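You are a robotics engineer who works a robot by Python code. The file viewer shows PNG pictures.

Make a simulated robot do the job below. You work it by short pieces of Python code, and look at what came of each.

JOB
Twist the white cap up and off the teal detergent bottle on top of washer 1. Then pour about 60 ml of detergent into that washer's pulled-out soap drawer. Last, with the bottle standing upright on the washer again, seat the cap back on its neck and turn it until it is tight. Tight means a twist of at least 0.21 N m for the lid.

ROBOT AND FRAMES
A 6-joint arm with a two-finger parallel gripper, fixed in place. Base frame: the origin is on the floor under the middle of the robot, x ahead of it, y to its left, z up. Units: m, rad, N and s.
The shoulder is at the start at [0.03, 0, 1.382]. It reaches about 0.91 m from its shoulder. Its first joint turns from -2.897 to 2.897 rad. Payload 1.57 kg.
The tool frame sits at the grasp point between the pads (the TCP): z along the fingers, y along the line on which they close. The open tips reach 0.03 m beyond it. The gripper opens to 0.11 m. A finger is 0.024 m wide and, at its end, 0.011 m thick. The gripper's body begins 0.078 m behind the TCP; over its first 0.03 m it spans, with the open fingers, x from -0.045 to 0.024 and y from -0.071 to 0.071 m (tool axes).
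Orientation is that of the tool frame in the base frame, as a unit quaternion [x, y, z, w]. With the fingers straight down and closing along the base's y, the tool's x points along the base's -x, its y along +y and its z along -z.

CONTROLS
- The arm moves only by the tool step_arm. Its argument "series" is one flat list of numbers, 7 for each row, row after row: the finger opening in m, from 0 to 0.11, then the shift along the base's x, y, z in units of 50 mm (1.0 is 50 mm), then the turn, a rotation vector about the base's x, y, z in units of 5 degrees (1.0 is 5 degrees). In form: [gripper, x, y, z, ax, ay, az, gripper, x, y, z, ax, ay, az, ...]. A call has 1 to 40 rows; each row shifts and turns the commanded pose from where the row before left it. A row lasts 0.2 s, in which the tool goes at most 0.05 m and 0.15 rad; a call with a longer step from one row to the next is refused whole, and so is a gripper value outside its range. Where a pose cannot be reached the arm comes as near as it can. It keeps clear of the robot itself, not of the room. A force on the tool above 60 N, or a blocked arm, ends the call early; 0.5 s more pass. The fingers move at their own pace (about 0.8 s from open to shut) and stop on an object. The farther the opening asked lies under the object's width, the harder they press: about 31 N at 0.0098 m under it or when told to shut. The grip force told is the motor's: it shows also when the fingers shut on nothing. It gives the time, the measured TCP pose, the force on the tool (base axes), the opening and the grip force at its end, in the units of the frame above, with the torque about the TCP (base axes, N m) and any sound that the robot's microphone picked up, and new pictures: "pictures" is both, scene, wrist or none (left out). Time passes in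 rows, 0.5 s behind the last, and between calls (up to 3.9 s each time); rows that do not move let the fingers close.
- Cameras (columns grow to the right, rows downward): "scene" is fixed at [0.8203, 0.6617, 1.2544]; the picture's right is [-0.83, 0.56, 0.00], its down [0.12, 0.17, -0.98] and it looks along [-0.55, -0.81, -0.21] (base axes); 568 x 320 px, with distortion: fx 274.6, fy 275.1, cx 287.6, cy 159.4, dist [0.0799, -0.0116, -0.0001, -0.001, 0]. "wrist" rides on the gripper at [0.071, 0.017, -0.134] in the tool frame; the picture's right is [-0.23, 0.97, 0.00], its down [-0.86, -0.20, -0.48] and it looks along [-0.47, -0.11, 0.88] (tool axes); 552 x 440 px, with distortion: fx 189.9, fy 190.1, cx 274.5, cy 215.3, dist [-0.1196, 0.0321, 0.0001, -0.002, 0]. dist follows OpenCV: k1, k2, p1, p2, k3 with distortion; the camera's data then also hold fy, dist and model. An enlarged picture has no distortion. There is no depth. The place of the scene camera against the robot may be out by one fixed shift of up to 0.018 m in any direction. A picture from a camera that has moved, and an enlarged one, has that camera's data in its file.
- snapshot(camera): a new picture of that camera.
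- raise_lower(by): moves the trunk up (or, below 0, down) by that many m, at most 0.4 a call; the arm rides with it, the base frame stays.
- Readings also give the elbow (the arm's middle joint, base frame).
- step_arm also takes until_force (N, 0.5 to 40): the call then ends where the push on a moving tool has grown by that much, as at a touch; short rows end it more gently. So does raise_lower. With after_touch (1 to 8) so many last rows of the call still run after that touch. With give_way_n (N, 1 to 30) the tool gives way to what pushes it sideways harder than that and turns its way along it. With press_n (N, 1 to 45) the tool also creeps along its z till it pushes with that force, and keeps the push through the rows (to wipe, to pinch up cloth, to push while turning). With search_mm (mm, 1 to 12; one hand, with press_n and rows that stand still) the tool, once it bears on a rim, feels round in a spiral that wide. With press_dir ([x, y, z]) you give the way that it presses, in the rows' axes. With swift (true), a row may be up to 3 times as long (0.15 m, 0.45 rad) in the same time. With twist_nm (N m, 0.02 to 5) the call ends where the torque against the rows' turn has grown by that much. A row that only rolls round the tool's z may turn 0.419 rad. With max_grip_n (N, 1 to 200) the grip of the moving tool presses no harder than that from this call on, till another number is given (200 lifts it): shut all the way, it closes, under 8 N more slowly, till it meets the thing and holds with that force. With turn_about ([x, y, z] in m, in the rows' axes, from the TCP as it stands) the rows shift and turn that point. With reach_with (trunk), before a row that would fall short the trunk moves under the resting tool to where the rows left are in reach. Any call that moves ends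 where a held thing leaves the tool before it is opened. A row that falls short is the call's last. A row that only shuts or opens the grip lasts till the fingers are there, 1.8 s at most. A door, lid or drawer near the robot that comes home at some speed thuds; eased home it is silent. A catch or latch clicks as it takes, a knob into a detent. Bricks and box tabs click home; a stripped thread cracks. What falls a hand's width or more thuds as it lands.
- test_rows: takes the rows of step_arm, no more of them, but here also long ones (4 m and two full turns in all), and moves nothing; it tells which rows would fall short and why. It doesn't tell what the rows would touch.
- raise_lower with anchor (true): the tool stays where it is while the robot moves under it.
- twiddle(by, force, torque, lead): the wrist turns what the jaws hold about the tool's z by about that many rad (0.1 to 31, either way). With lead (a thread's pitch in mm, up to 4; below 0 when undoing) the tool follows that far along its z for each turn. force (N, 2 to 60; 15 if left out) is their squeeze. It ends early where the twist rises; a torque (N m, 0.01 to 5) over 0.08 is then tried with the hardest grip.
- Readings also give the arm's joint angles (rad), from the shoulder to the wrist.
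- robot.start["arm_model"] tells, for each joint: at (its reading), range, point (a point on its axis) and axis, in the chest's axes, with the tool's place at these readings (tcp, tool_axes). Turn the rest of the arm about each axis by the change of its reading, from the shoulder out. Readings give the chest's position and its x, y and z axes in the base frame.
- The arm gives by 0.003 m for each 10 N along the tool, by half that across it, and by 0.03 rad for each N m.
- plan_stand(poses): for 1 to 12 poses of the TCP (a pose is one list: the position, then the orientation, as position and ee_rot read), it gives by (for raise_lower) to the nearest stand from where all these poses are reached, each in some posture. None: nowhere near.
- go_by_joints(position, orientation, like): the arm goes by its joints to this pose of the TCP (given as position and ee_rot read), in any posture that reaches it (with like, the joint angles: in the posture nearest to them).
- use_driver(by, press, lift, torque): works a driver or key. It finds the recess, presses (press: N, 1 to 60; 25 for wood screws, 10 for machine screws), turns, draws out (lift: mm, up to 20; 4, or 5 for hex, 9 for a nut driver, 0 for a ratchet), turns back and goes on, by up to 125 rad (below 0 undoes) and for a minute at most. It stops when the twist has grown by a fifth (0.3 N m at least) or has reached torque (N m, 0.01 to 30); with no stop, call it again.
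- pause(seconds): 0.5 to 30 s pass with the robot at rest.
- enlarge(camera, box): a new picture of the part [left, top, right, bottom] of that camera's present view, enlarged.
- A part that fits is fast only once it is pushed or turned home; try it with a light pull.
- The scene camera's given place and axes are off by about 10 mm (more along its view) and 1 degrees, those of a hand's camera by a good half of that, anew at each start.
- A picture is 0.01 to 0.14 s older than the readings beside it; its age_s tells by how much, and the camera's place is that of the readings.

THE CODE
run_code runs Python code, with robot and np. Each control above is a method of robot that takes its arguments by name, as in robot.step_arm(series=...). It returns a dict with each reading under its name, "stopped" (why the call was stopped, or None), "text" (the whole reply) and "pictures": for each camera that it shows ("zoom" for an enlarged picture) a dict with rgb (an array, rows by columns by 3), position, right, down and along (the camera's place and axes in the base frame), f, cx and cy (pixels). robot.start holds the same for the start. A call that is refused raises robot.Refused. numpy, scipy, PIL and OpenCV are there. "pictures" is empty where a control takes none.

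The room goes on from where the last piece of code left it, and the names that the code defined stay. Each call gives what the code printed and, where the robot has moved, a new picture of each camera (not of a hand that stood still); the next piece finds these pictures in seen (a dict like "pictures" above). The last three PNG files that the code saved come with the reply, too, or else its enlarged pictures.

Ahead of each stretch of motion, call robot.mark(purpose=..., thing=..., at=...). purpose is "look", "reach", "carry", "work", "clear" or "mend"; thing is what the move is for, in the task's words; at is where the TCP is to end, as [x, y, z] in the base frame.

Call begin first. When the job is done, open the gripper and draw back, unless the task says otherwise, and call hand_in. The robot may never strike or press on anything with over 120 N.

Request:
begin()

```text
The code runs in /workdir/runs/start0.
time_s: 0.0
position: [0.5108, 0.179, 1.386]
ee_rot: [0.0, 1.0, 0.0, 0.0]
wrist_force: [-0.2, 0.0, -0.2]
wrist_torque: [0.01, 0.04, 0.01]
grip_width: 0.11
gripper_force: 0.0
joint angles: [-0.358, 0.503, 0.0, 1.295, -0.478, 1.606, -0.12]
elbow: [0.2129, 0.0729, 1.6621]
trunk travel left (down, up): [-0.375, 0.215]
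chest position: [0.0003, 0.0009, 1.3823]
chest axes: [[1.0, 0.0, 0.0], [0.0, 1.0, 0.0], [0.0, 0.0, 1.0]]
at 0 s; pictures: scene, wrist
```

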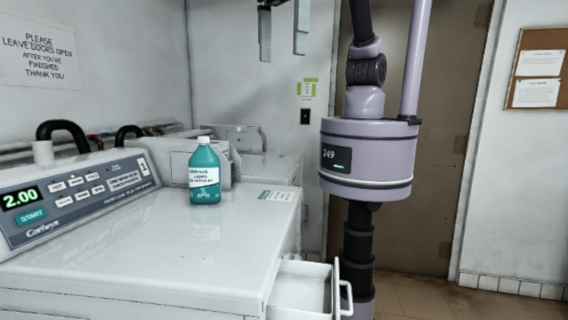

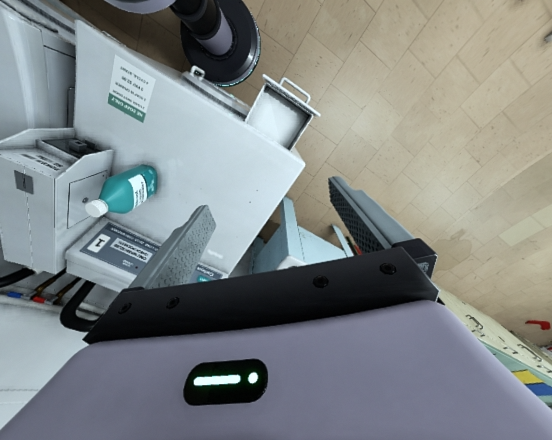

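```python
import json
s=robot.start
for k,v in s.items():
    if k!='pictures': print(k, v)
for c,p in s['pictures'].items():
    print(c,{k:(v if k!='rgb' else v.shape) for k,v in p.items()})
r=robot.enlarge(camera='scene',box=[160,120,260,220])
print({k:(v if k!='rgb' else v.shape) for k,v in r['pictures']['zoom'].items()})
z1=r['pictures']['zoom']
r=robot.enlarge(camera='scene',box=[240,230,380,320]); z2=r['pictures']['zoom']
r=robot.enlarge(camera='wrist',box=[70,140,180,240]); z3=r['pictures']['zoom']
```

```text
stopped None
text time_s: 0.0
position: [0.5108, 0.179, 1.386]
ee_rot: [0.0, 1.0, 0.0, 0.0]
wrist_force: [-0.2, 0.0, -0.2]
wrist_torque: [0.01, 0.04, 0.01]
grip_width: 0.11
gripper_force: 0.0
joint angles: [-0.358, 0.503, 0.0, 1.295, -0.478, 1.606, -0.12]
elbow: [0.2129, 0.0729, 1.6621]
trunk travel left (down, up): [-0.375, 0.215]
chest position: [0.0003, 0.0009, 1.3823]
chest axes: [[1.0, 0.0, 0.0], [0.0, 1.0, 0.0], [0.0, 0.0, 1.0]]
time_s 0.0
position [0.5108, 0.179, 1.386]
ee_rot [0.0, 1.0, 0.0, 0.0]
wrist_force [-0.2, 0.0, -0.2]
wrist_torque [0.01, 0.04, 0.01]
grip_width 0.11
gripper_force 0.0
joint angles [-0.358, 0.503, 0.0, 1.295, -0.478, 1.606, -0.12]
elbow [0.2129, 0.0729, 1.6621]
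trunk travel left (down, up) [-0.375, 0.215]
chest position [0.0003, 0.0009, 1.3823]
chest axes [[1.0, 0.0, 0.0], [0.0, 1.0, 0.0], [0.0, 0.0, 1.0]]
arm_model {'at': [-0.35779, 0.50196, 0.0, 1.29469, -0.47787, 1.6057, -0.12008], 'range': [[-2.86234, 2.86234], [-1.46608, 2.05949], [0.0, 0.0], [0.03491, 2.56563], [-2.86234, 2.86234], [-2.86234, 2.86234], [-3.00197, 3.00197]], 'point': [[0.03, 0.0, -0.1619], [0.03, 0.0, 0.0], [0.0764, 0.0173, 0.0903], [0.2146, 0.069, 0.2833], [0.3149, 0.1065, 0.2962], [0.5115, 0.18, 0.2479], [0.5115, 0.18, 0.1779]], 'axis': [[0.0, 0.0, -1.0], [-0.3501, 0.9367, 0.0], [0.0, 0.0, 0.0], [-0.3501, 0.9367, 0.0], [0.9129, 0.3412, -0.224], [0.1038, 0.8597, -0.5001], [0.0001, 0.0001, -1.0]], 'slides': [False, False, False, False, False, False, False], 'tcp': [0.5115, 0.18, 0.0049], 'tool_axes': [[-1.0, 0.0002, -0.0001], [0.0002, 1.0, 0.0001], [0.0001, 0.0001, -1.0]]}
scene {'position': array([0.8203, 0.6617, 1.2544]), 'right': array([-0.8263,  0.5632,  0.    ]), 'down': array([ 0.1188,  0.1743, -0.9775]), 'along': array([-0.5505, -0.8078, -0.2109]), 'f': 274.6, 'cx': 287.6, 'cy': 159.4, 'fy': 275.1, 'dist': array([ 0.0799, -0.0116, -0.0001, -0.001 ,  0.    ]), 'model': 'radial', 'age_s': 0.069, 'rgb': (320, 568, 3)}
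wrist {'position': array([0.4395, 0.1972, 1.5205]), 'right': array([ 2.284e-01,  9.736e-01, -7.000e-04]), 'down': array([ 0.8547, -0.2001,  0.479 ]), 'along': array([ 0.4662, -0.11  , -0.8778]), 'f': 189.9, 'cx': 274.5, 'cy': 215.3, 'fy': 190.1, 'dist': array([-1.196e-01,  3.210e-02,  1.000e-04, -2.000e-03,  0.000e+00]), 'model': 'radial', 'age_s': 0.032, 'rgb': (440, 552, 3)}
{'position': array([0.8203, 0.6617, 1.2544]), 'right': array([-0.8263,  0.5632,  0.    ]), 'down': array([ 0.1188,  0.1743, -0.9775]), 'along': array([-0.5505, -0.8078, -0.2109]), 'f': 881.2, 'cx': 529.1, 'cy': 125.8, 'age_s': 0.069, 'rgb': (319, 568, 3)}
at 0 s; pictures: 002_zoom.png, 003_zoom.png, 004_zoom.png
```

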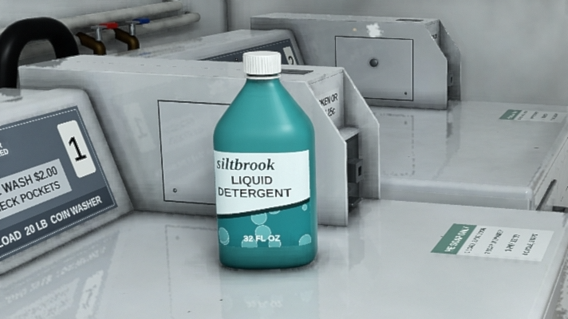

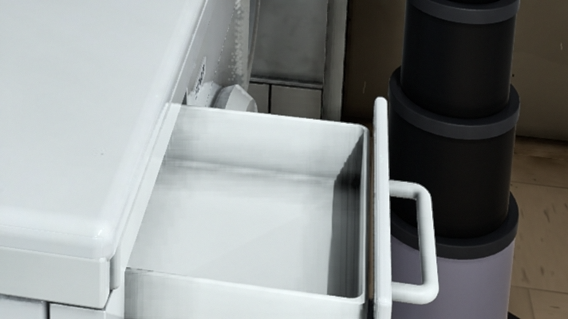

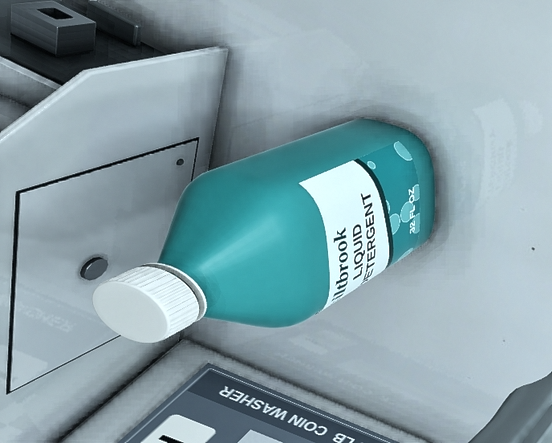

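```python
import cv2
from PIL import Image
from scipy.spatial.transform import Rotation as Rot
np.set_printoptions(precision=4,suppress=True)
def ray(p,u,v):
    if 'dist' in p and p.get('dist') is not None:
        K=np.array([[p['f'],0,p['cx']],[0,p.get('fy',p['f']),p['cy']],[0,0,1.]])
        n=cv2.undistortPointsIter(np.array([[[u,v]]],float),K,np.array(p['dist'],float),None,None,(3,100,1e-9))[0,0]
    else:
        n=np.array([(u-p['cx'])/p['f'],(v-p['cy'])/p.get('fy',p['f'])])
    d=n[0]*np.array(p['right'])+n[1]*np.array(p['down'])+np.array(p['along'])
    return np.array(p['position'],float),d/np.linalg.norm(d)
def proj(p,X):
    X=np.atleast_2d(X)-np.array(p['position'])
    c=np.stack([X@np.array(p['right']),X@np.array(p['down']),X@np.array(p['along'])],1)
    if 'dist' in p and p.get('dist') is not None:
        K=np.array([[p['f'],0,p['cx']],[0,p.get('fy',p['f']),p['cy']],[0,0,1.]])
        return cv2.projectPoints(c,np.zeros(3),np.zeros(3),K,np.array(p['dist'],float))[0][:,0]
    return np.stack([p['f']*c[:,0]/c[:,2]+p['cx'],p.get('fy',p['f'])*c[:,1]/c[:,2]+p['cy']],1)
def tri(*rs):
    A=np.zeros((3,3));b=np.zeros(3)
    for o,d in rs:
        M=np.eye(3)-np.outer(d,d);A+=M;b+=M@o
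    X=np.linalg.solve(A,b)
    return X,[float(np.linalg.norm((np.eye(3)-np.outer(d,d))@(X-o))) for o,d in rs]
def onz(r,z):
    o,d=r;return o+d*(z-o[2])/d[2]
def zoom(cam,box):
    return robot.enlarge(camera=cam,box=box)['pictures']['zoom']
def save(p,name,scale=1,pts=None):
    im=cv2.resize(np.ascontiguousarray(p['rgb']),None,fx=scale,fy=scale,interpolation=cv2.INTER_CUBIC)
    if pts is not None:
        for q in proj(p,np.array(pts)):
            cv2.circle(im,(int(round((q[0]+.5)*scale-.5)),int(round((q[1]+.5)*scale-.5))),2,(255,0,0),-1)
    Image.fromarray(im).save(name)
S0=s['pictures']['scene'];W0=s['pictures']['wrist']
print('cap top',tri(ray(z1,262,56),ray(z3,130,311)))
z4=zoom('wrist',[225,55,335,175])
z5=zoom('scene',[157,130,252,210])
z6=zoom('wrist',[60,0,220,140])
```

```text
cap top (array([ 0.5249, -0.295 ,  1.1278]), [0.003408154613677324, 0.0034081546136771777])
at 0 s; pictures: 005_zoom.png, 006_zoom.png, 007_zoom.png
```

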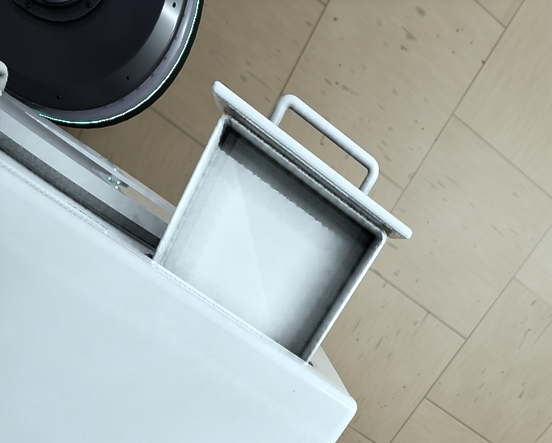

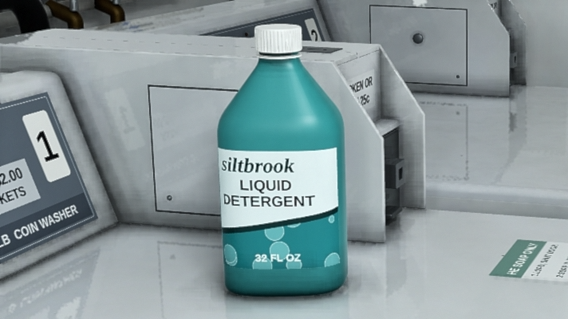

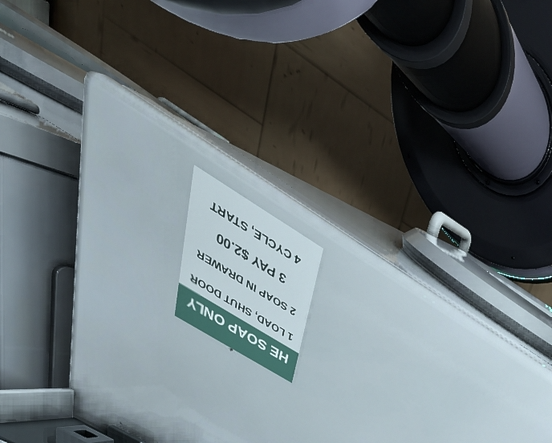

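```python
P={}
P['dr_front_-y']=tri(ray(z2,366,126),ray(z4,225,116))
P['dr_front_+y']=tri(ray(z2,364,302),ray(z4,387,236))
P['panel_-y']=tri(ray(z2,381,99),ray(z4,216,84))
P['st_a']=tri(ray(z1,453,224),ray(z6,175,315))
P['st_b']=tri(ray(z1,432,255),ray(z6,293,382))
P['st_c']=tri(ray(z1,543,260),ray(z6,322,249))
P['st_d']=tri(ray(z1,555,230),ray(z6,193,166))
P['corner+y']=tri(ray(z2,108,236),ray(z4,353,407))
P['lock']=tri(ray(z5,169,198),ray(z3,180,162))
P['door_tl']=tri(ray(z5,148,85),ray(z3,19,191))
for k,v in P.items(): print(k,v[0],np.round(v[1],4))
zz=0.92
for n,(u,v) in dict(a=(175,315),b=(293,382),c=(322,249),d=(193,166),corner=(88,74)).items(): print(n,onz(ray(z6,u,v),zz))
for n,(u,v) in dict(l=(225,288),r=(347,285),f=(285,296)).items(): print(n,onz(ray(z5,u,v),zz))
save(S0,'s.png',2);save(W0,'w.png',2)
```

```text
dr_front_-y [0.3462 0.1884 0.8288] [0.0067 0.0067]
dr_front_+y [0.4726 0.3182 0.8358] [0.005 0.005]
panel_-y [0.3261 0.1852 0.8422] [0.0088 0.0088]
st_a [ 0.2748 -0.3041  0.8826] [0.007 0.007]
st_b [ 0.3563 -0.2162  0.8843] [0.0039 0.0039]
st_c [ 0.2613 -0.12    0.8883] [0.0057 0.0057]
st_d [ 0.1786 -0.2068  0.8841] [0.0079 0.0079]
corner+y [0.606  0.2587 0.8981] [0.0011 0.0011]
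lock [ 0.5272 -0.4685  0.9157] [0.0641 0.0641]
door_tl [ 0.5245 -0.4816  1.028 ] [0.0748 0.0748]
a [ 0.2794 -0.2701  0.92  ]
b [ 0.3581 -0.1905  0.92  ]
c [ 0.2659 -0.1007  0.92  ]
d [ 0.1875 -0.1794  0.92  ]
corner [ 0.1178 -0.226   0.92  ]
l [ 0.5974 -0.2411  0.92  ]
r [ 0.5104 -0.1902  0.92  ]
f [ 0.5617 -0.1948  0.92  ]
at 0 s; pictures: s.png, w.png
```

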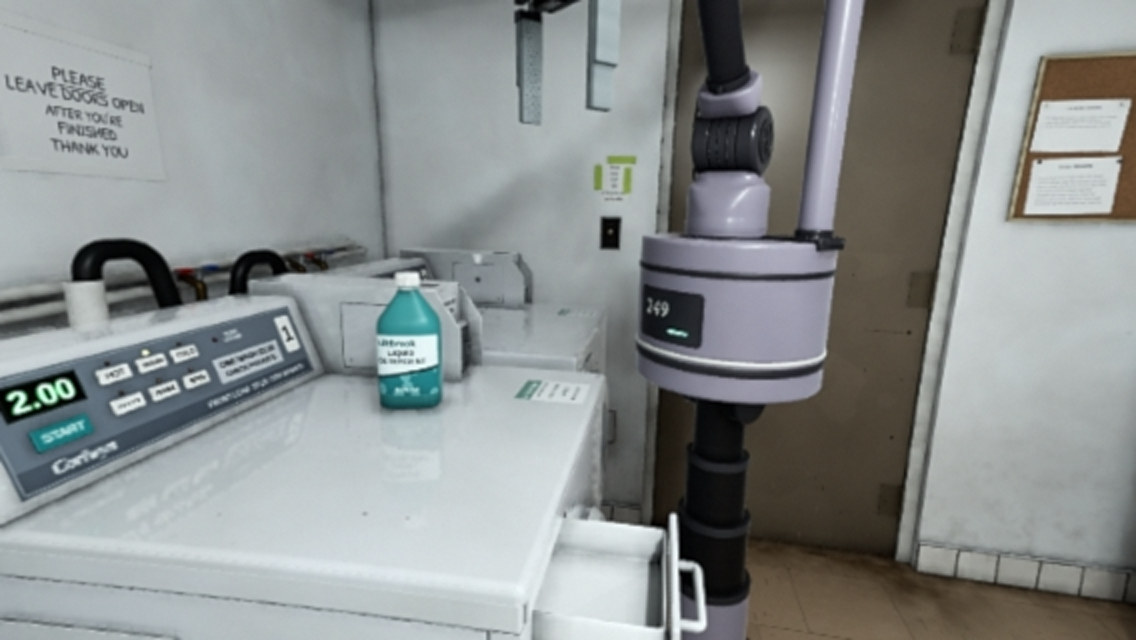

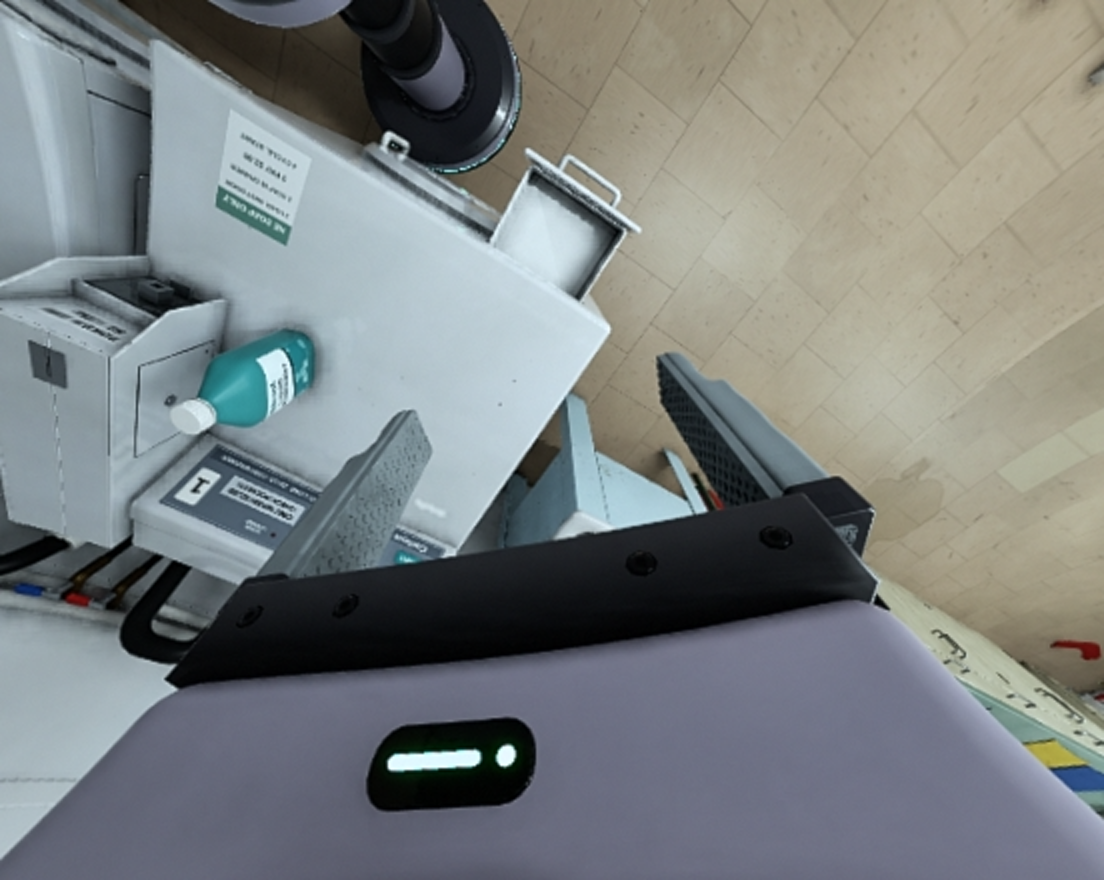

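```python
from scipy.optimize import least_squares
AM=s['arm_model']
def fk(q,chest=np.array([0.0003,0.0009,1.3823]),allp=False):
    Rm=np.eye(3);t=np.zeros(3);pts=[]
    for i in range(7):
        p=np.array(AM['point'][i]);a=np.array(AM['axis'][i])
        pts.append(Rm@p+t+chest)
        if i==2: continue
        Ri=Rot.from_rotvec(a/np.linalg.norm(a)*(q[i]-AM['at'][i])).as_matrix()
        t=t+Rm@(p-Ri@p);Rm=Rm@Ri
    X=Rm@np.array(AM['tcp'])+t+chest
    Rt=Rm@np.array(AM['tool_axes']).T
    return (X,Rt,pts) if allp else (X,Rt)
idx=[0,1,3,4,5,6]
lo=np.array([AM['range'][i][0] for i in idx]);hi=np.array([AM['range'][i][1] for i in idx])
def ik(X,Rt,q0,chest=np.array([0.0003,0.0009,1.3823]),free7=False):
    q0=np.array(q0,float)
    def f(x):
        q=np.zeros(7);q[idx]=x
        a,b=fk(q,chest)
        return np.r_[a-X,0.3*Rot.from_matrix(b@Rt.T).as_rotvec()]
    l=lo.copy();h=hi.copy()
    if free7:l[-1]=-20;h[-1]=20
    r=least_squares(f,np.clip(q0[idx],l+1e-4,h-1e-4),bounds=(l,h))
    q=np.zeros(7);q[idx]=r.x
    return q,np.linalg.norm(r.fun)
def Rdown(yaw): # yaw 0 = start orientation
    return Rot.from_euler('z',yaw,degrees=True).as_matrix()@np.diag([-1.,1,-1])
q0=s['joint angles']
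for yaw in [0,-60,-90,-120,-150,-170]:
    q0,e=ik(np.array([0.525,-0.295,1.14]),Rdown(yaw),q0,free7=True);print(yaw,q0,e)
print('door_tl',tri(ray(z5,148,85),ray(z3,8,392)))
print('box front bottom',tri(ray(z5,385,243),ray(z3,208,200)))
print('box chamfer',tri(ray(z5,383,140),ray(z3,228,48)),tri(ray(z5,383,140),ray(z3,83,70)))
z7=zoom('scene',[230,0,340,70])
tips=[[0.5108+a,0.179+b,1.356] for a in(-.012,.012) for b in (-.066,-.055,.055,.066)]
save(z7,'a.png',2,tips)
z8=zoom('wrist',[0,110,160,290]);save(z8,'b.png',2)
z9=zoom('scene',[180,132,228,210]);save(z9,'c.png',2)
```

```text
0 [ 0.539   0.9664  0.      1.2603 -0.2884  1.0706 -0.8275] 1.9985494921206142e-11
-60 [ 0.539   0.9665  0.      1.2601 -0.2885  1.0707  0.2197] 2.969064194970935e-10
-90 [ 0.539   0.9665  0.      1.2601 -0.2885  1.0707  0.7433] 9.113243162987895e-14
-120 [ 0.539   0.9664  0.      1.2602 -0.2885  1.0706  1.2668] 1.0116850912337986e-13
-150 [ 0.539   0.9664  0.      1.2602 -0.2885  1.0706  1.7904] 1.3733971755726058e-13
-170 [ 0.5391  0.9664  0.      1.2603 -0.2884  1.0706  2.1395] 7.669136599813541e-09
door_tl (array([ 0.5844, -0.5409,  1.0454]), [0.0003483831050245759, 0.0003483831050243805])
box front bottom (array([ 0.4585, -0.3505,  0.934 ]), [0.055877915086040605, 0.0558779150860405])
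box chamfer (array([ 0.4235, -0.2607,  1.0146]), [0.019737343013664994, 0.0197373430136648]) (array([ 0.3975, -0.3692,  0.9948]), [0.001945678923633673, 0.0019456789236337118])
at 0 s; pictures: a.png, b.png, c.png
```

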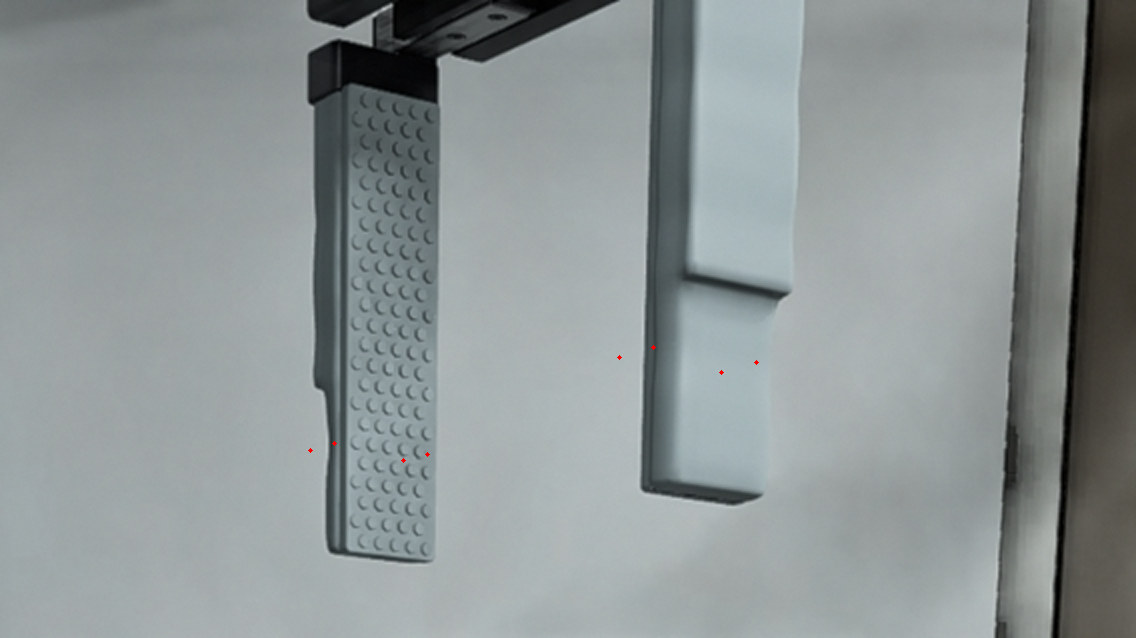

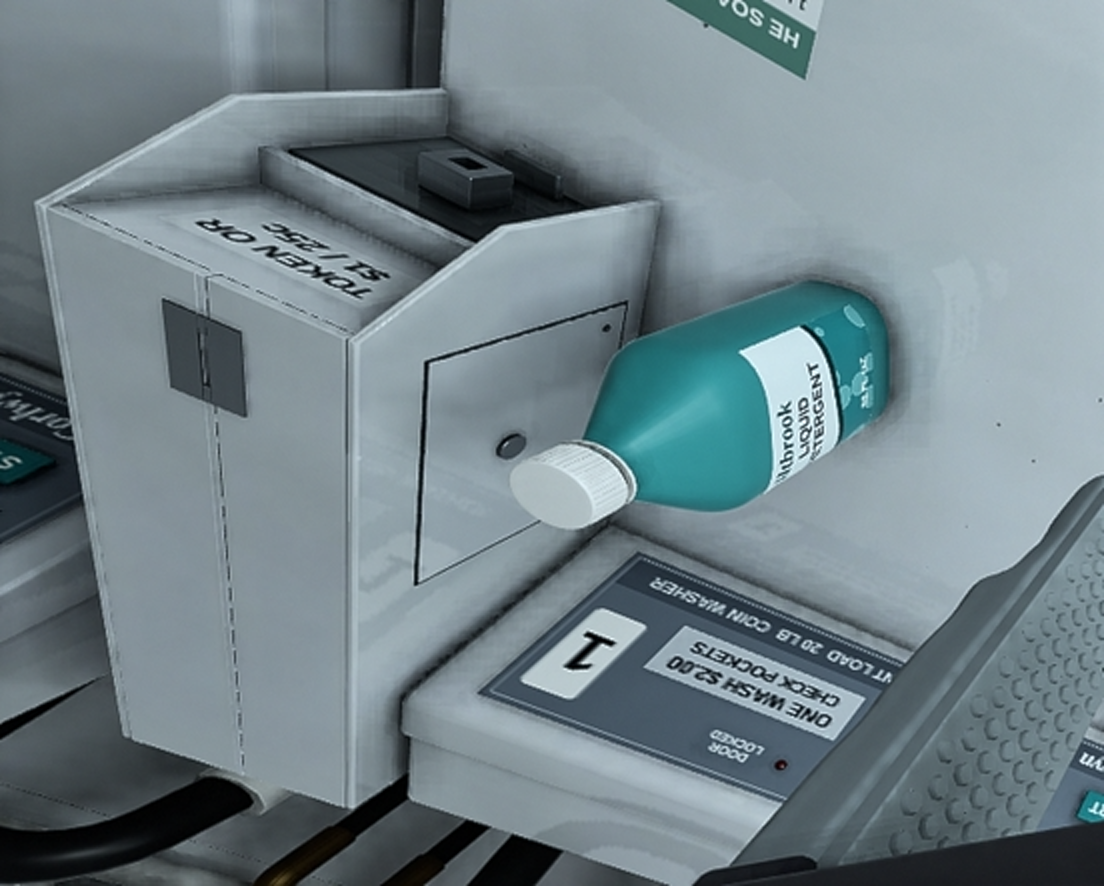

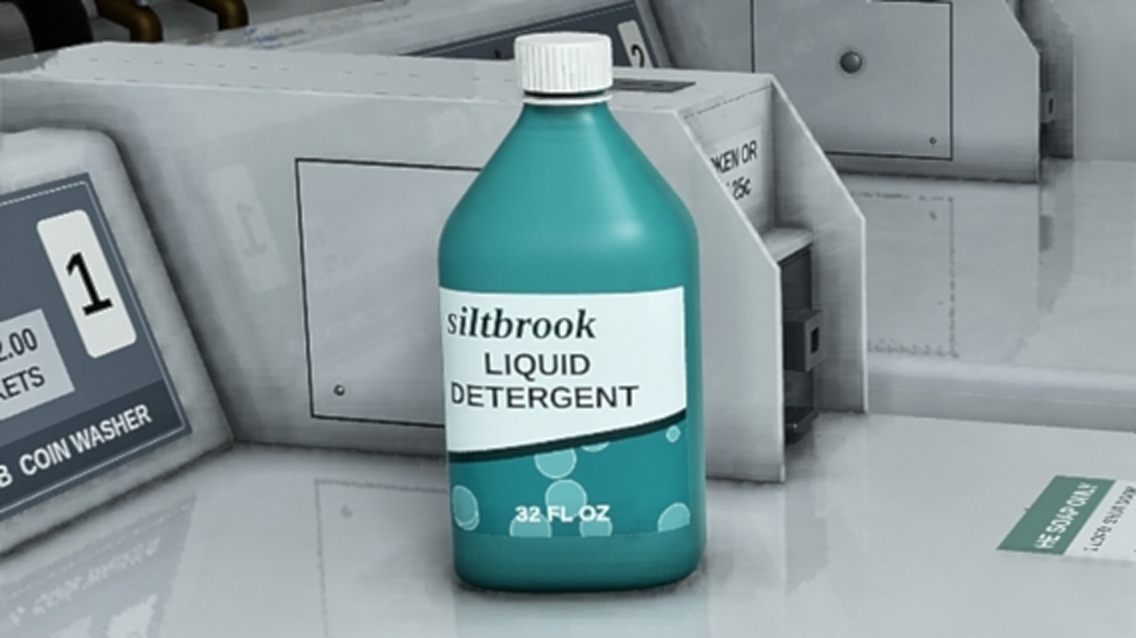

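```python
za=zoom('wrist',[170,185,240,255]);save(za,'a.png',2,tips)
zb=zoom('wrist',[310,160,380,230]);save(zb,'b.png',2,tips)
print(proj(za,np.array(tips))*2, proj(zb,np.array(tips))*2, proj(z7,np.array(tips))*2)
print(za['f'],z7['f'])
```

```text
[[ 551.4294  238.8099]
 [ 683.3922  209.5147]
 [2107.5714 -106.6471]
 [2261.3547 -140.7864]
 [ 668.1975  494.1711]
 [ 793.18    468.2048]
 [2135.8432  189.2539]
 [2280.1507  159.2726]] [[-1198.9271   558.7008]
 [-1068.3308   529.709 ]
 [  341.1016   216.8209]
 [  493.2925   183.0352]
 [-1083.3681   811.4179]
 [ -959.6798   785.7205]
 [  369.0806   509.658 ]
 [  511.8939   479.9872]] [[402.3776 459.8422]
 [426.9625 453.0116]
 [720.771  371.3797]
 [755.9869 361.5953]
 [309.638  449.6128]
 [333.3572 442.468 ]
 [618.0731 356.7049]
 [652.355  346.3783]]
1158.9 1306.2
at 0 s; pictures: a.png, b.png
```

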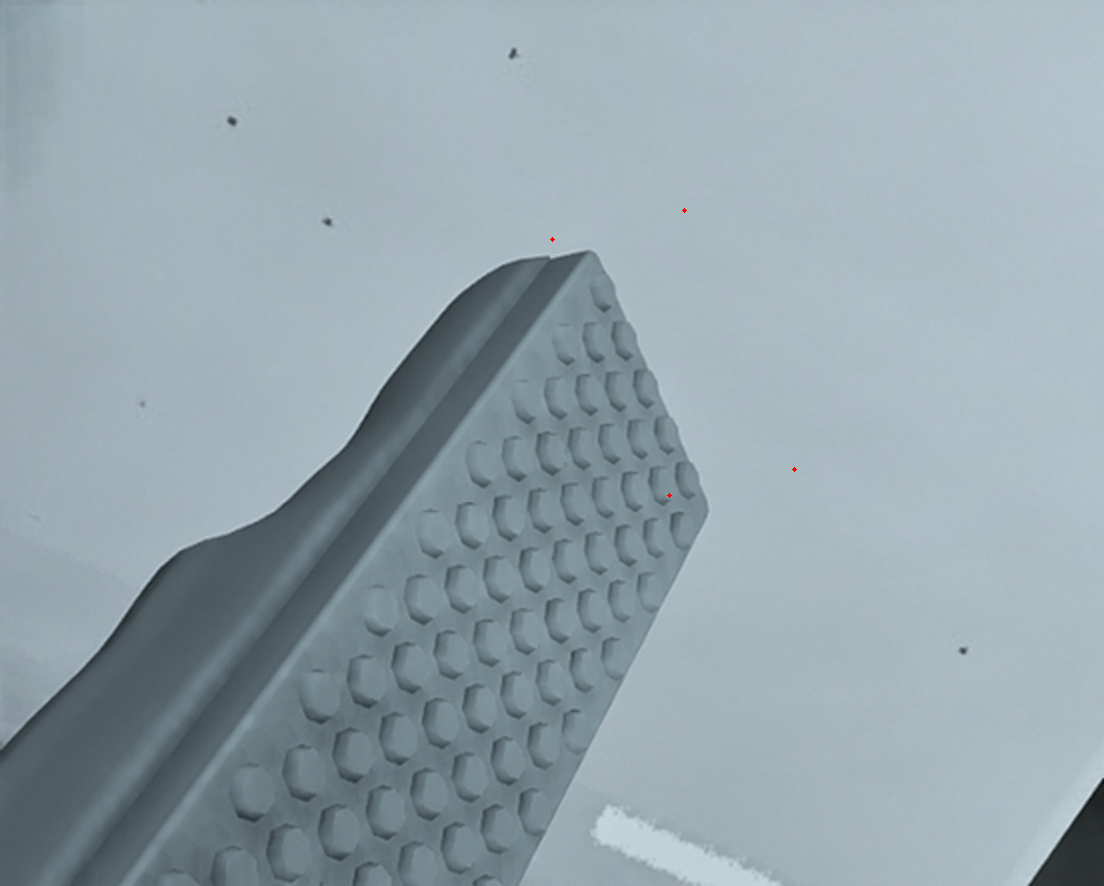

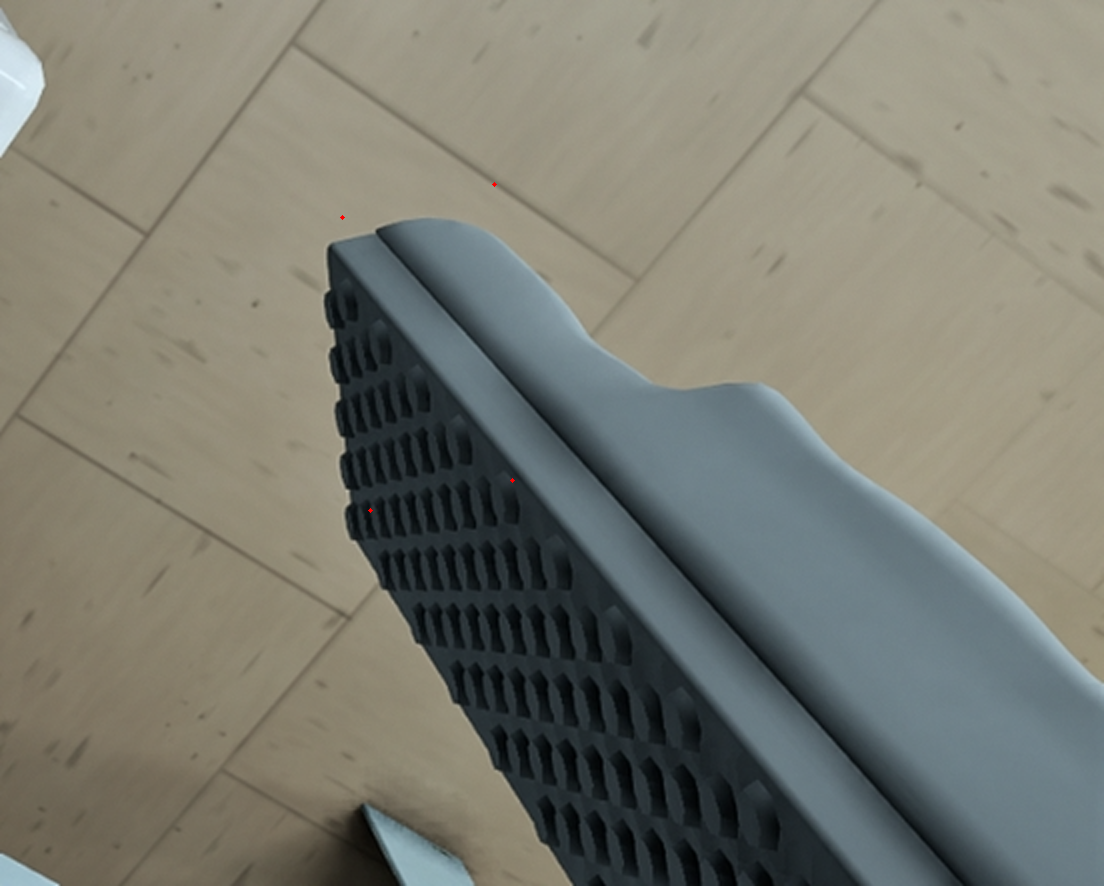

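```python
OBS=[]  # (pic, cam, u, v, name or xyz, sigma_px)
def ob(p,cam,uv,name,sc=1,sig=None):
    u,v=(uv[0]+.5)/sc-.5,(uv[1]+.5)/sc-.5
    OBS.append((p,cam,u,v,name,sig if sig else max(1.0,p['f']/700)))
def corr(p,cam,C):
    c=C[cam];A=np.stack([p['right'],p['down'],p['along']],1)
    A2=A@Rot.from_rotvec(c[:3]).as_matrix()
    q=dict(p);q['position']=np.array(p['position'])+A@c[3:];q['right'],q['down'],q['along']=A2.T
    return q
C={'s':np.zeros(6),'w':np.zeros(6)};L={}
TOPZ=set()
def BA(verbose=True,extra=None):
    global C,L
    names=sorted({o[4] for o in OBS if isinstance(o[4],str)})
    X0=[]
    for n in names:
        X0.append(L[n] if n in L else tri(*[ray(corr(o[0],o[1],C),o[2],o[3]) for o in OBS if isinstance(o[4],str) and o[4]==n])[0])
    x0=np.r_[C['s'],C['w'],0.9,np.ravel(X0)]
    def f(x):
        CC={'s':x[:6],'w':x[6:12]};LL=dict(zip(names,x[13:].reshape(-1,3)));r=[]
        for p,cam,u,v,n,sg in OBS:
            X=LL[n] if isinstance(n,str) else n
            r+=list((proj(corr(p,cam,CC),X)[0]-[u,v])/sg)
        r+=list(x[:3]/0.012)+list(x[3:6]/0.012)+list(x[6:9]/0.007)+list(x[9:12]/0.004)
        r+=[(LL[n][2]-x[12])/0.0003 for n in names if n in TOPZ]
        if extra: r+=list(extra(LL,x[12]))
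        return np.array(r)
    r=least_squares(f,x0,loss='soft_l1',x_scale=0.01)
    x=r.x;C={'s':x[:6],'w':x[6:12]};L=dict(zip(names,x[13:].reshape(-1,3)));L['_top']=x[12]
    if verbose:
        print('C',C,'top',x[12],'cost',r.cost)
        for n in names: print(n,L[n])
        res=r.fun[:2*len(OBS)].reshape(-1,2)
        for o,e in zip(OBS,res):
            if np.linalg.norm(e)>2.5: print(' res',o[1],o[4],e)
T0=np.array([0.5108,0.179,1.356])
ob(za,'w',(593,251),T0+[-.012,-.056,0],2,4);ob(za,'w',(708,512),T0+[.012,-.056,0],2,4)
ob(zb,'w',(329,244),T0+[-.012,.056,0],2,4);ob(zb,'w',(354,541),T0+[.012,.056,0],2,4)
ob(z7,'s',(346,554),T0+[.012,-.056,0],2,2);ob(z7,'s',(435,561),T0+[-.012,-.056,0],2,2)
ob(z7,'s',(641,492),T0+[.012,.056,0],2,2);ob(z7,'s',(738,504),T0+[-.012,.056,0],2,2)
ob(z9,'s',(563,38),'cap',2);ob(z3,'w',(130,311),'cap')
ob(z2,'s',(366,126),'dr_f-',sig=3);ob(z4,'w',(225,116),'dr_f-',sig=3)
ob(z2,'s',(364,302),'dr_f+',sig=3);ob(z4,'w',(387,236),'dr_f+',sig=3)
for n,a,b in [('st_a',(453,224),(175,315)),('st_b',(432,255),(293,382)),('st_c',(543,260),(322,249)),('st_d',(555,230),(193,166))]:
    ob(z1,'s',a,n);ob(z6,'w',b,n);TOPZ.add(n)
ob(z9,'s',(297,158),'door_tl',2);ob(z8,'w',(416,584),'door_tl',2)
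ob(z9,'s',(779,265),'ch1',2);ob(z8,'w',(500,226),'ch1',2)
ob(z9,'s',(864,218),'ch2',2);ob(z8,'w',(232,95),'ch2',2)
ob(z9,'s',(773,75),'ch3',2);ob(z8,'w',(38,203),'ch3',2)
ob(z9,'s',(783,482),'ch4',2);ob(z8,'w',(658,203),'ch4',2);TOPZ.add('ch4')
BA()
zc=zoom('scene',[150,215,250,290]);save(zc,'a.png',2)
zd=zoom('wrist',[200,160,280,230]);save(zd,'b.png',2)
```

```text
C {'s': array([ 0.0019,  0.024 , -0.0137, -0.0131, -0.0199, -0.0106]), 'w': array([-0.0035, -0.0004, -0.0041,  0.0041, -0.0038,  0.006 ])} top 0.918507091584973 cost 9.670540368279074
cap [ 0.5247 -0.2591  1.151 ]
ch1 [ 0.403  -0.3242  1.0273]
ch2 [ 0.315  -0.415   1.0244]
ch3 [ 0.3504 -0.4498  1.0994]
ch4 [ 0.4051 -0.3258  0.9185]
door_tl [ 0.5796 -0.4943  1.0686]
dr_f+ [0.4705 0.3184 0.853 ]
dr_f- [0.348  0.1946 0.8526]
st_a [ 0.2848 -0.2651  0.9185]
st_b [ 0.3623 -0.1853  0.9185]
st_c [ 0.2705 -0.0962  0.9185]
st_d [ 0.1932 -0.1746  0.9185]
at 0 s; pictures: a.png, b.png
```

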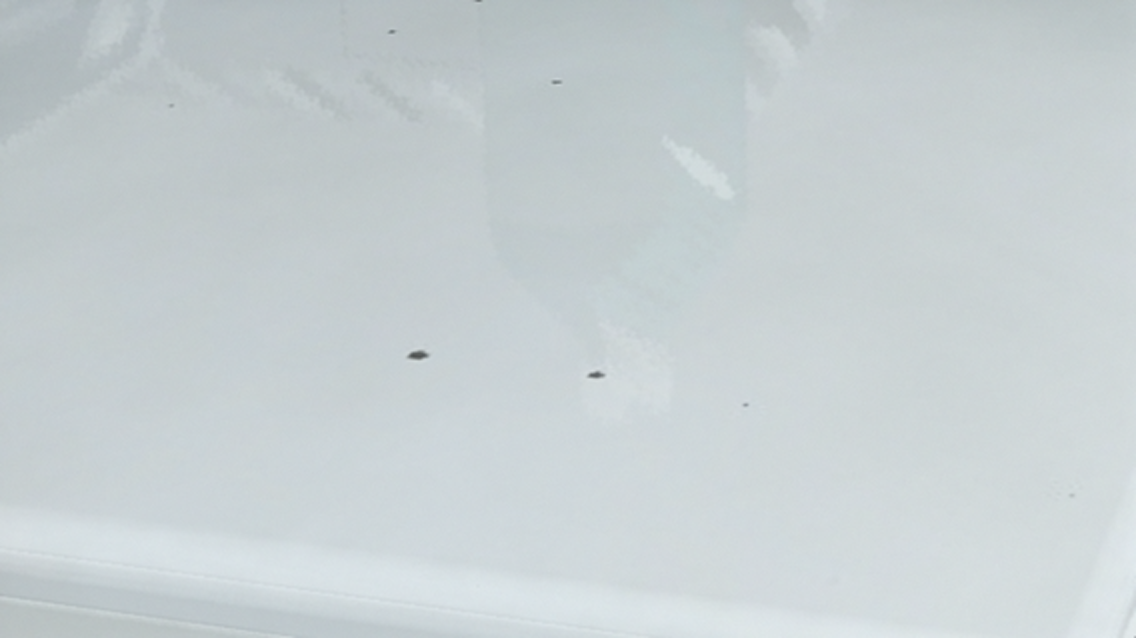

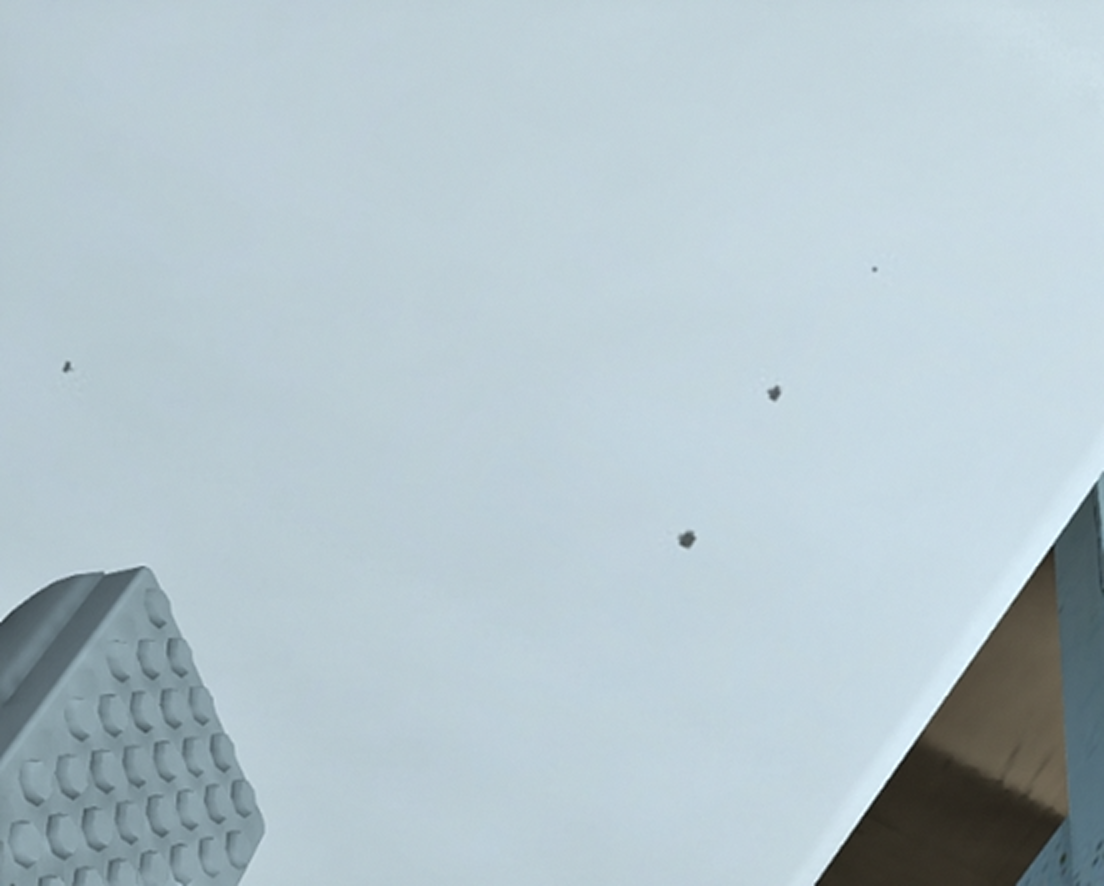

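```python
for n,a,b in [('k1',(418,355),(687,540)),('k2',(596,375),(774,393)),('k3',(745,405),(874,269)),('k4',(556,82),(67,367))]:
    ob(zc,'s',a,n,2);ob(zd,'w',b,n,2);TOPZ.add(n)
BA()
last=dict(s)
def pose(r=None):
    r=r or last
    return np.array(r['position'],float),Rot.from_quat(r['ee_rot']).as_matrix()
def rows_from(poses,grips,start=None):
    X,Rm=start if start is not None else pose();out=[]
    if np.isscalar(grips): grips=[grips]*len(poses)
    for (X2,R2),g in zip(poses,grips):
        out+=[float(g)]+list((X2-X)/0.05)+list(np.degrees(Rot.from_matrix(R2@Rm.T).as_rotvec())/5)
        X,Rm=X2,R2
    return [float(round(v,5)) for v in out]
def show(r):
    print({k:r.get(k) for k in ['stopped','time_s','position','ee_rot','wrist_force','wrist_torque','grip_width','gripper_force','joint angles']})
    ex=[l for l in r['text'].split('\n') if not any(l.startswith(k) for k in ['time_s','position','ee_rot','wrist_','grip','joint','elbow','trunk','chest'])]
    if ex: print('  ',ex)
def step(series,**kw):
    global last
    r=robot.step_arm(series=series,**kw);last=r;show(r);return r
def ease(n,a=0.25,b=0.25):
    t=(np.arange(n)+.5)/n
    v=np.minimum(1,np.minimum(t/a if a else 1e9,(1-t)/b if b else 1e9)+0.1)
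    return np.cumsum(v)/v.sum()
X0,R0=pose()
tgt=np.array([0.522,-0.10,1.30])
ps=[(X0+(tgt-X0)*t,Rdown(-120*t)) for t in ease(18,.2,.15)]
ser=rows_from(ps,0.11)
print(robot.test_rows(series=ser)['text'])
robot.mark(purpose='reach',thing='white cap',at=[0.525,-0.259,1.165])
r=step(ser,pictures='both');W1=r['pictures']['wrist'];S1=r['pictures']['scene']
```

```text
C {'s': array([ 0.0077,  0.0238, -0.0179, -0.0121, -0.0174, -0.0077]), 'w': array([-0.0026, -0.0005, -0.0043,  0.0041, -0.0036,  0.0059])} top 0.9241405398578822 cost 10.478650436343298
cap [ 0.5242 -0.2569  1.1528]
ch1 [ 0.4031 -0.3204  1.031 ]
ch2 [ 0.3159 -0.4095  1.0291]
ch3 [ 0.3511 -0.4445  1.1032]
ch4 [ 0.4051 -0.3208  0.9241]
door_tl [ 0.5787 -0.4905  1.071 ]
dr_f+ [0.4693 0.3183 0.8567]
dr_f- [0.3478 0.195  0.8572]
k1 [0.6867 0.0564 0.9242]
k2 [0.6506 0.0914 0.9241]
k3 [0.6234 0.126  0.9241]
k4 [ 0.6014 -0.0901  0.9241]
st_a [ 0.2858 -0.2609  0.9241]
st_b [ 0.3626 -0.1817  0.9241]
st_c [ 0.2716 -0.0935  0.9242]
st_d [ 0.1949 -0.1713  0.9242]
every row is in reach
{'stopped': None, 'time_s': 4.1, 'position': [0.5222, -0.0984, 1.2985], 'ee_rot': [0.866, 0.501, 0.0, -0.002], 'wrist_force': [-0.7, -0.2, -0.6], 'wrist_torque': [-0.01, 0.03, -0.02], 'grip_width': 0.11, 'gripper_force': 0.0, 'joint angles': [0.199, 0.534, 0.0, 1.525, -0.353, 1.278, 1.538]}
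at 4 s; pictures: scene, wrist
```

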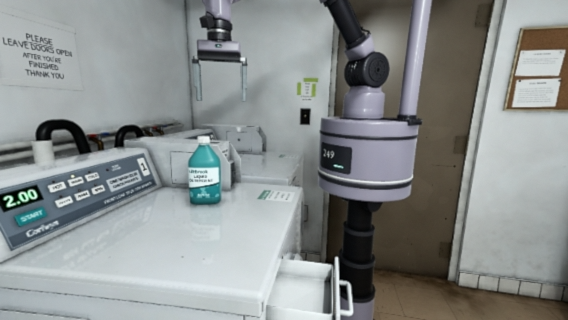

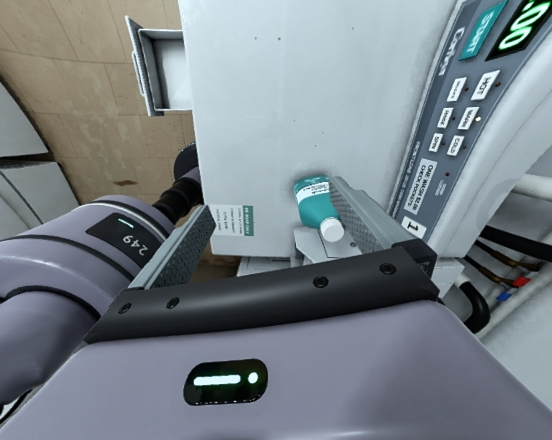

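```python
print(last['ee_rot'],last['position'],last['chest position'])
y1=zoom('wrist',[280,165,365,255]);save(y1,'a.png',2)
y2=zoom('wrist',[110,5,370,125]);save(y2,'b.png',2)
y3=zoom('scene',[180,45,265,110]);save(y3,'c.png',2)
y4=zoom('wrist',[190,190,280,260])
Xa,Ra=pose();pose1=(Xa,Ra)
```

```text
[0.866, 0.501, 0.0, -0.002] [0.5222, -0.0984, 1.2985] [0.0003, 0.001, 1.3823]
at 4 s; pictures: a.png, b.png, c.png
```

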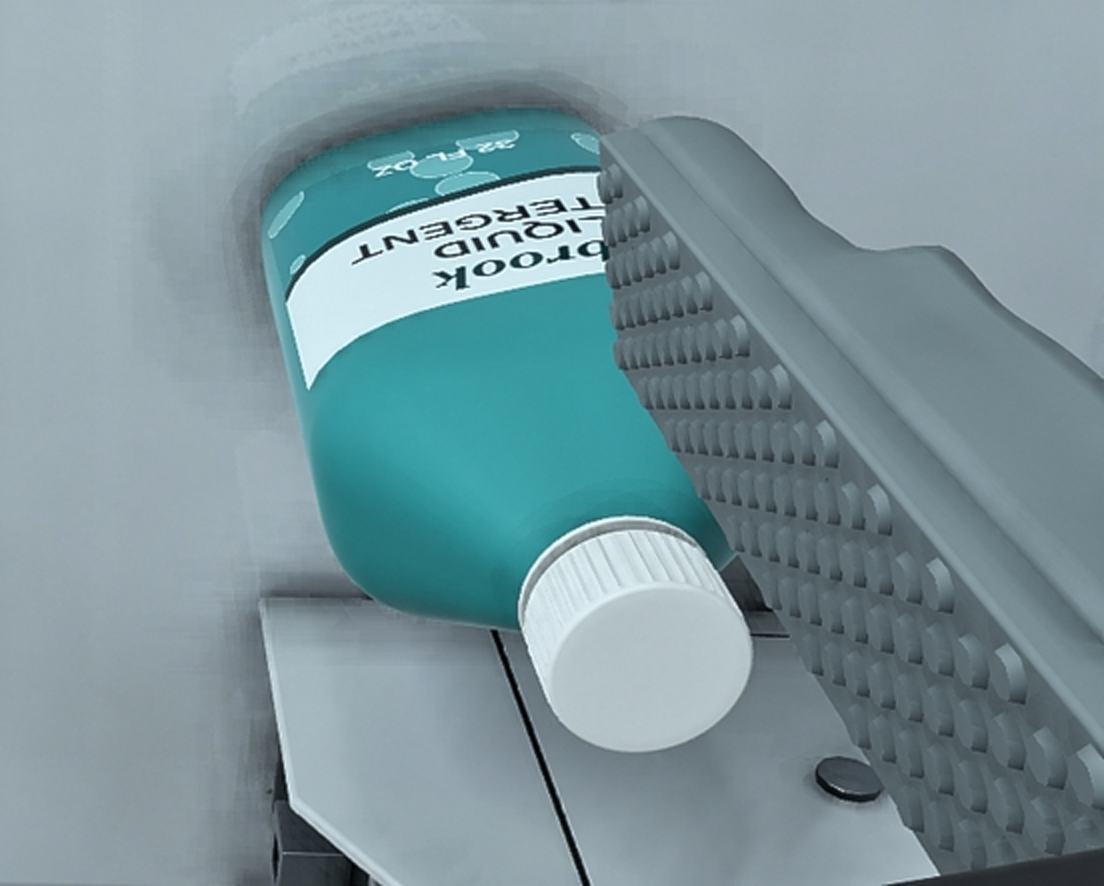

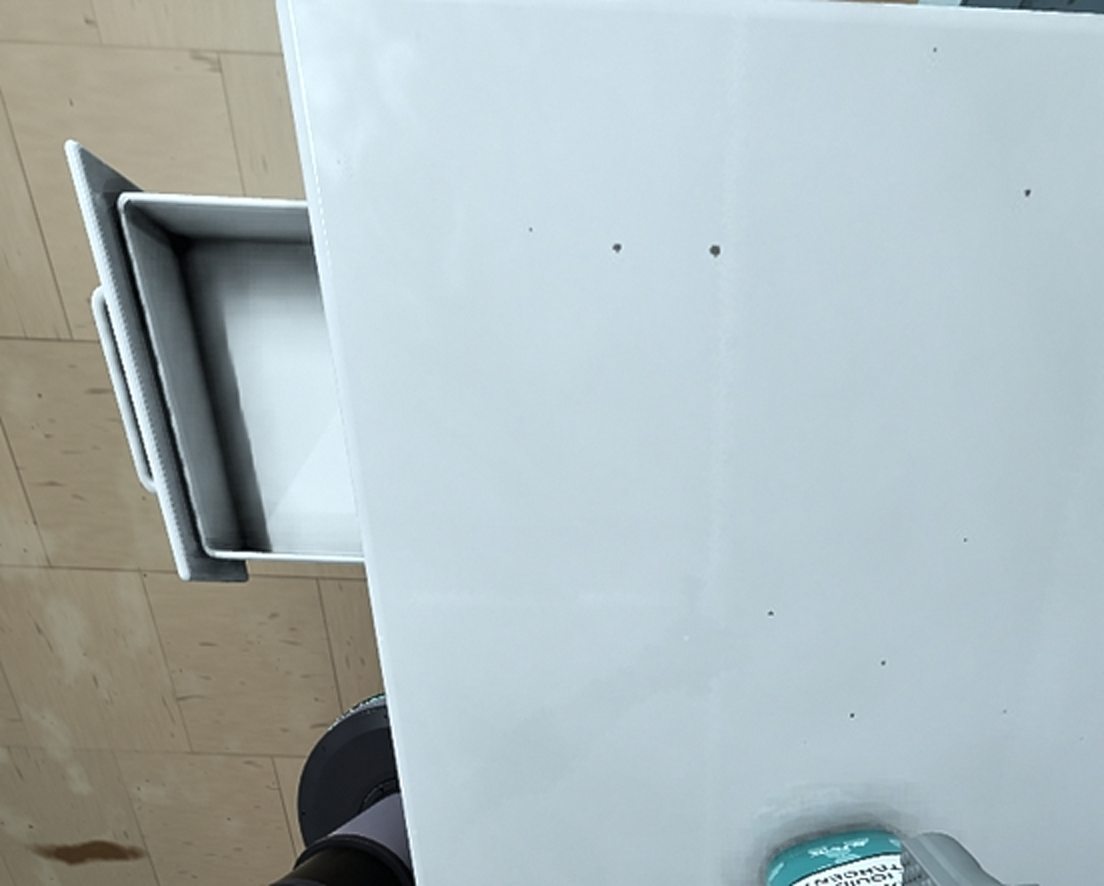

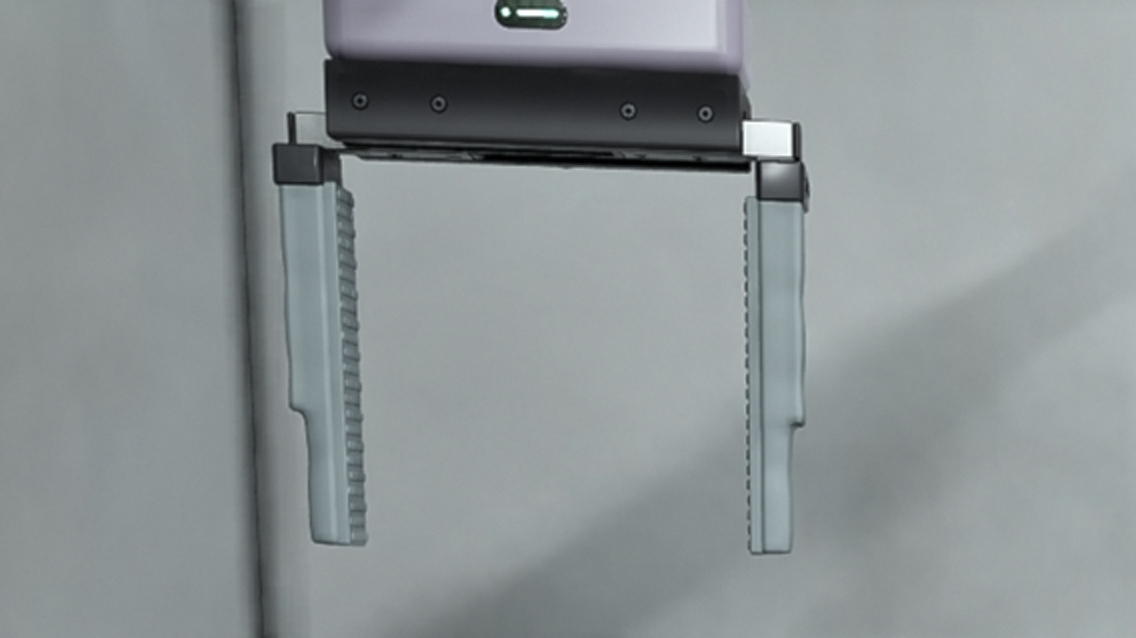

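```python
save(corr(y4,'w',C),'a.png',2,[L[n] for n in L if n[0]!='_'])
y5=zoom('wrist',[110,10,210,125]);save(corr(y5,'w',C),'b.png',2,[L[n] for n in L if n[0]!='_'])
print({n:proj(corr(y2,'w',C),L[n])[0]*2 for n in ['k1','k2','k3','k4']})
print(proj(corr(y1,'w',C),L['cap'])[0]*2)
```

```text
{'k1': array([719.7943, 249.4389]), 'k2': array([621.169 , 246.5818]), 'k3': array([534.6313, 228.1347]), 'k4': array([774.7198, 613.9566])}
[658.5615 683.7867]
at 4 s; pictures: a.png, b.png
```

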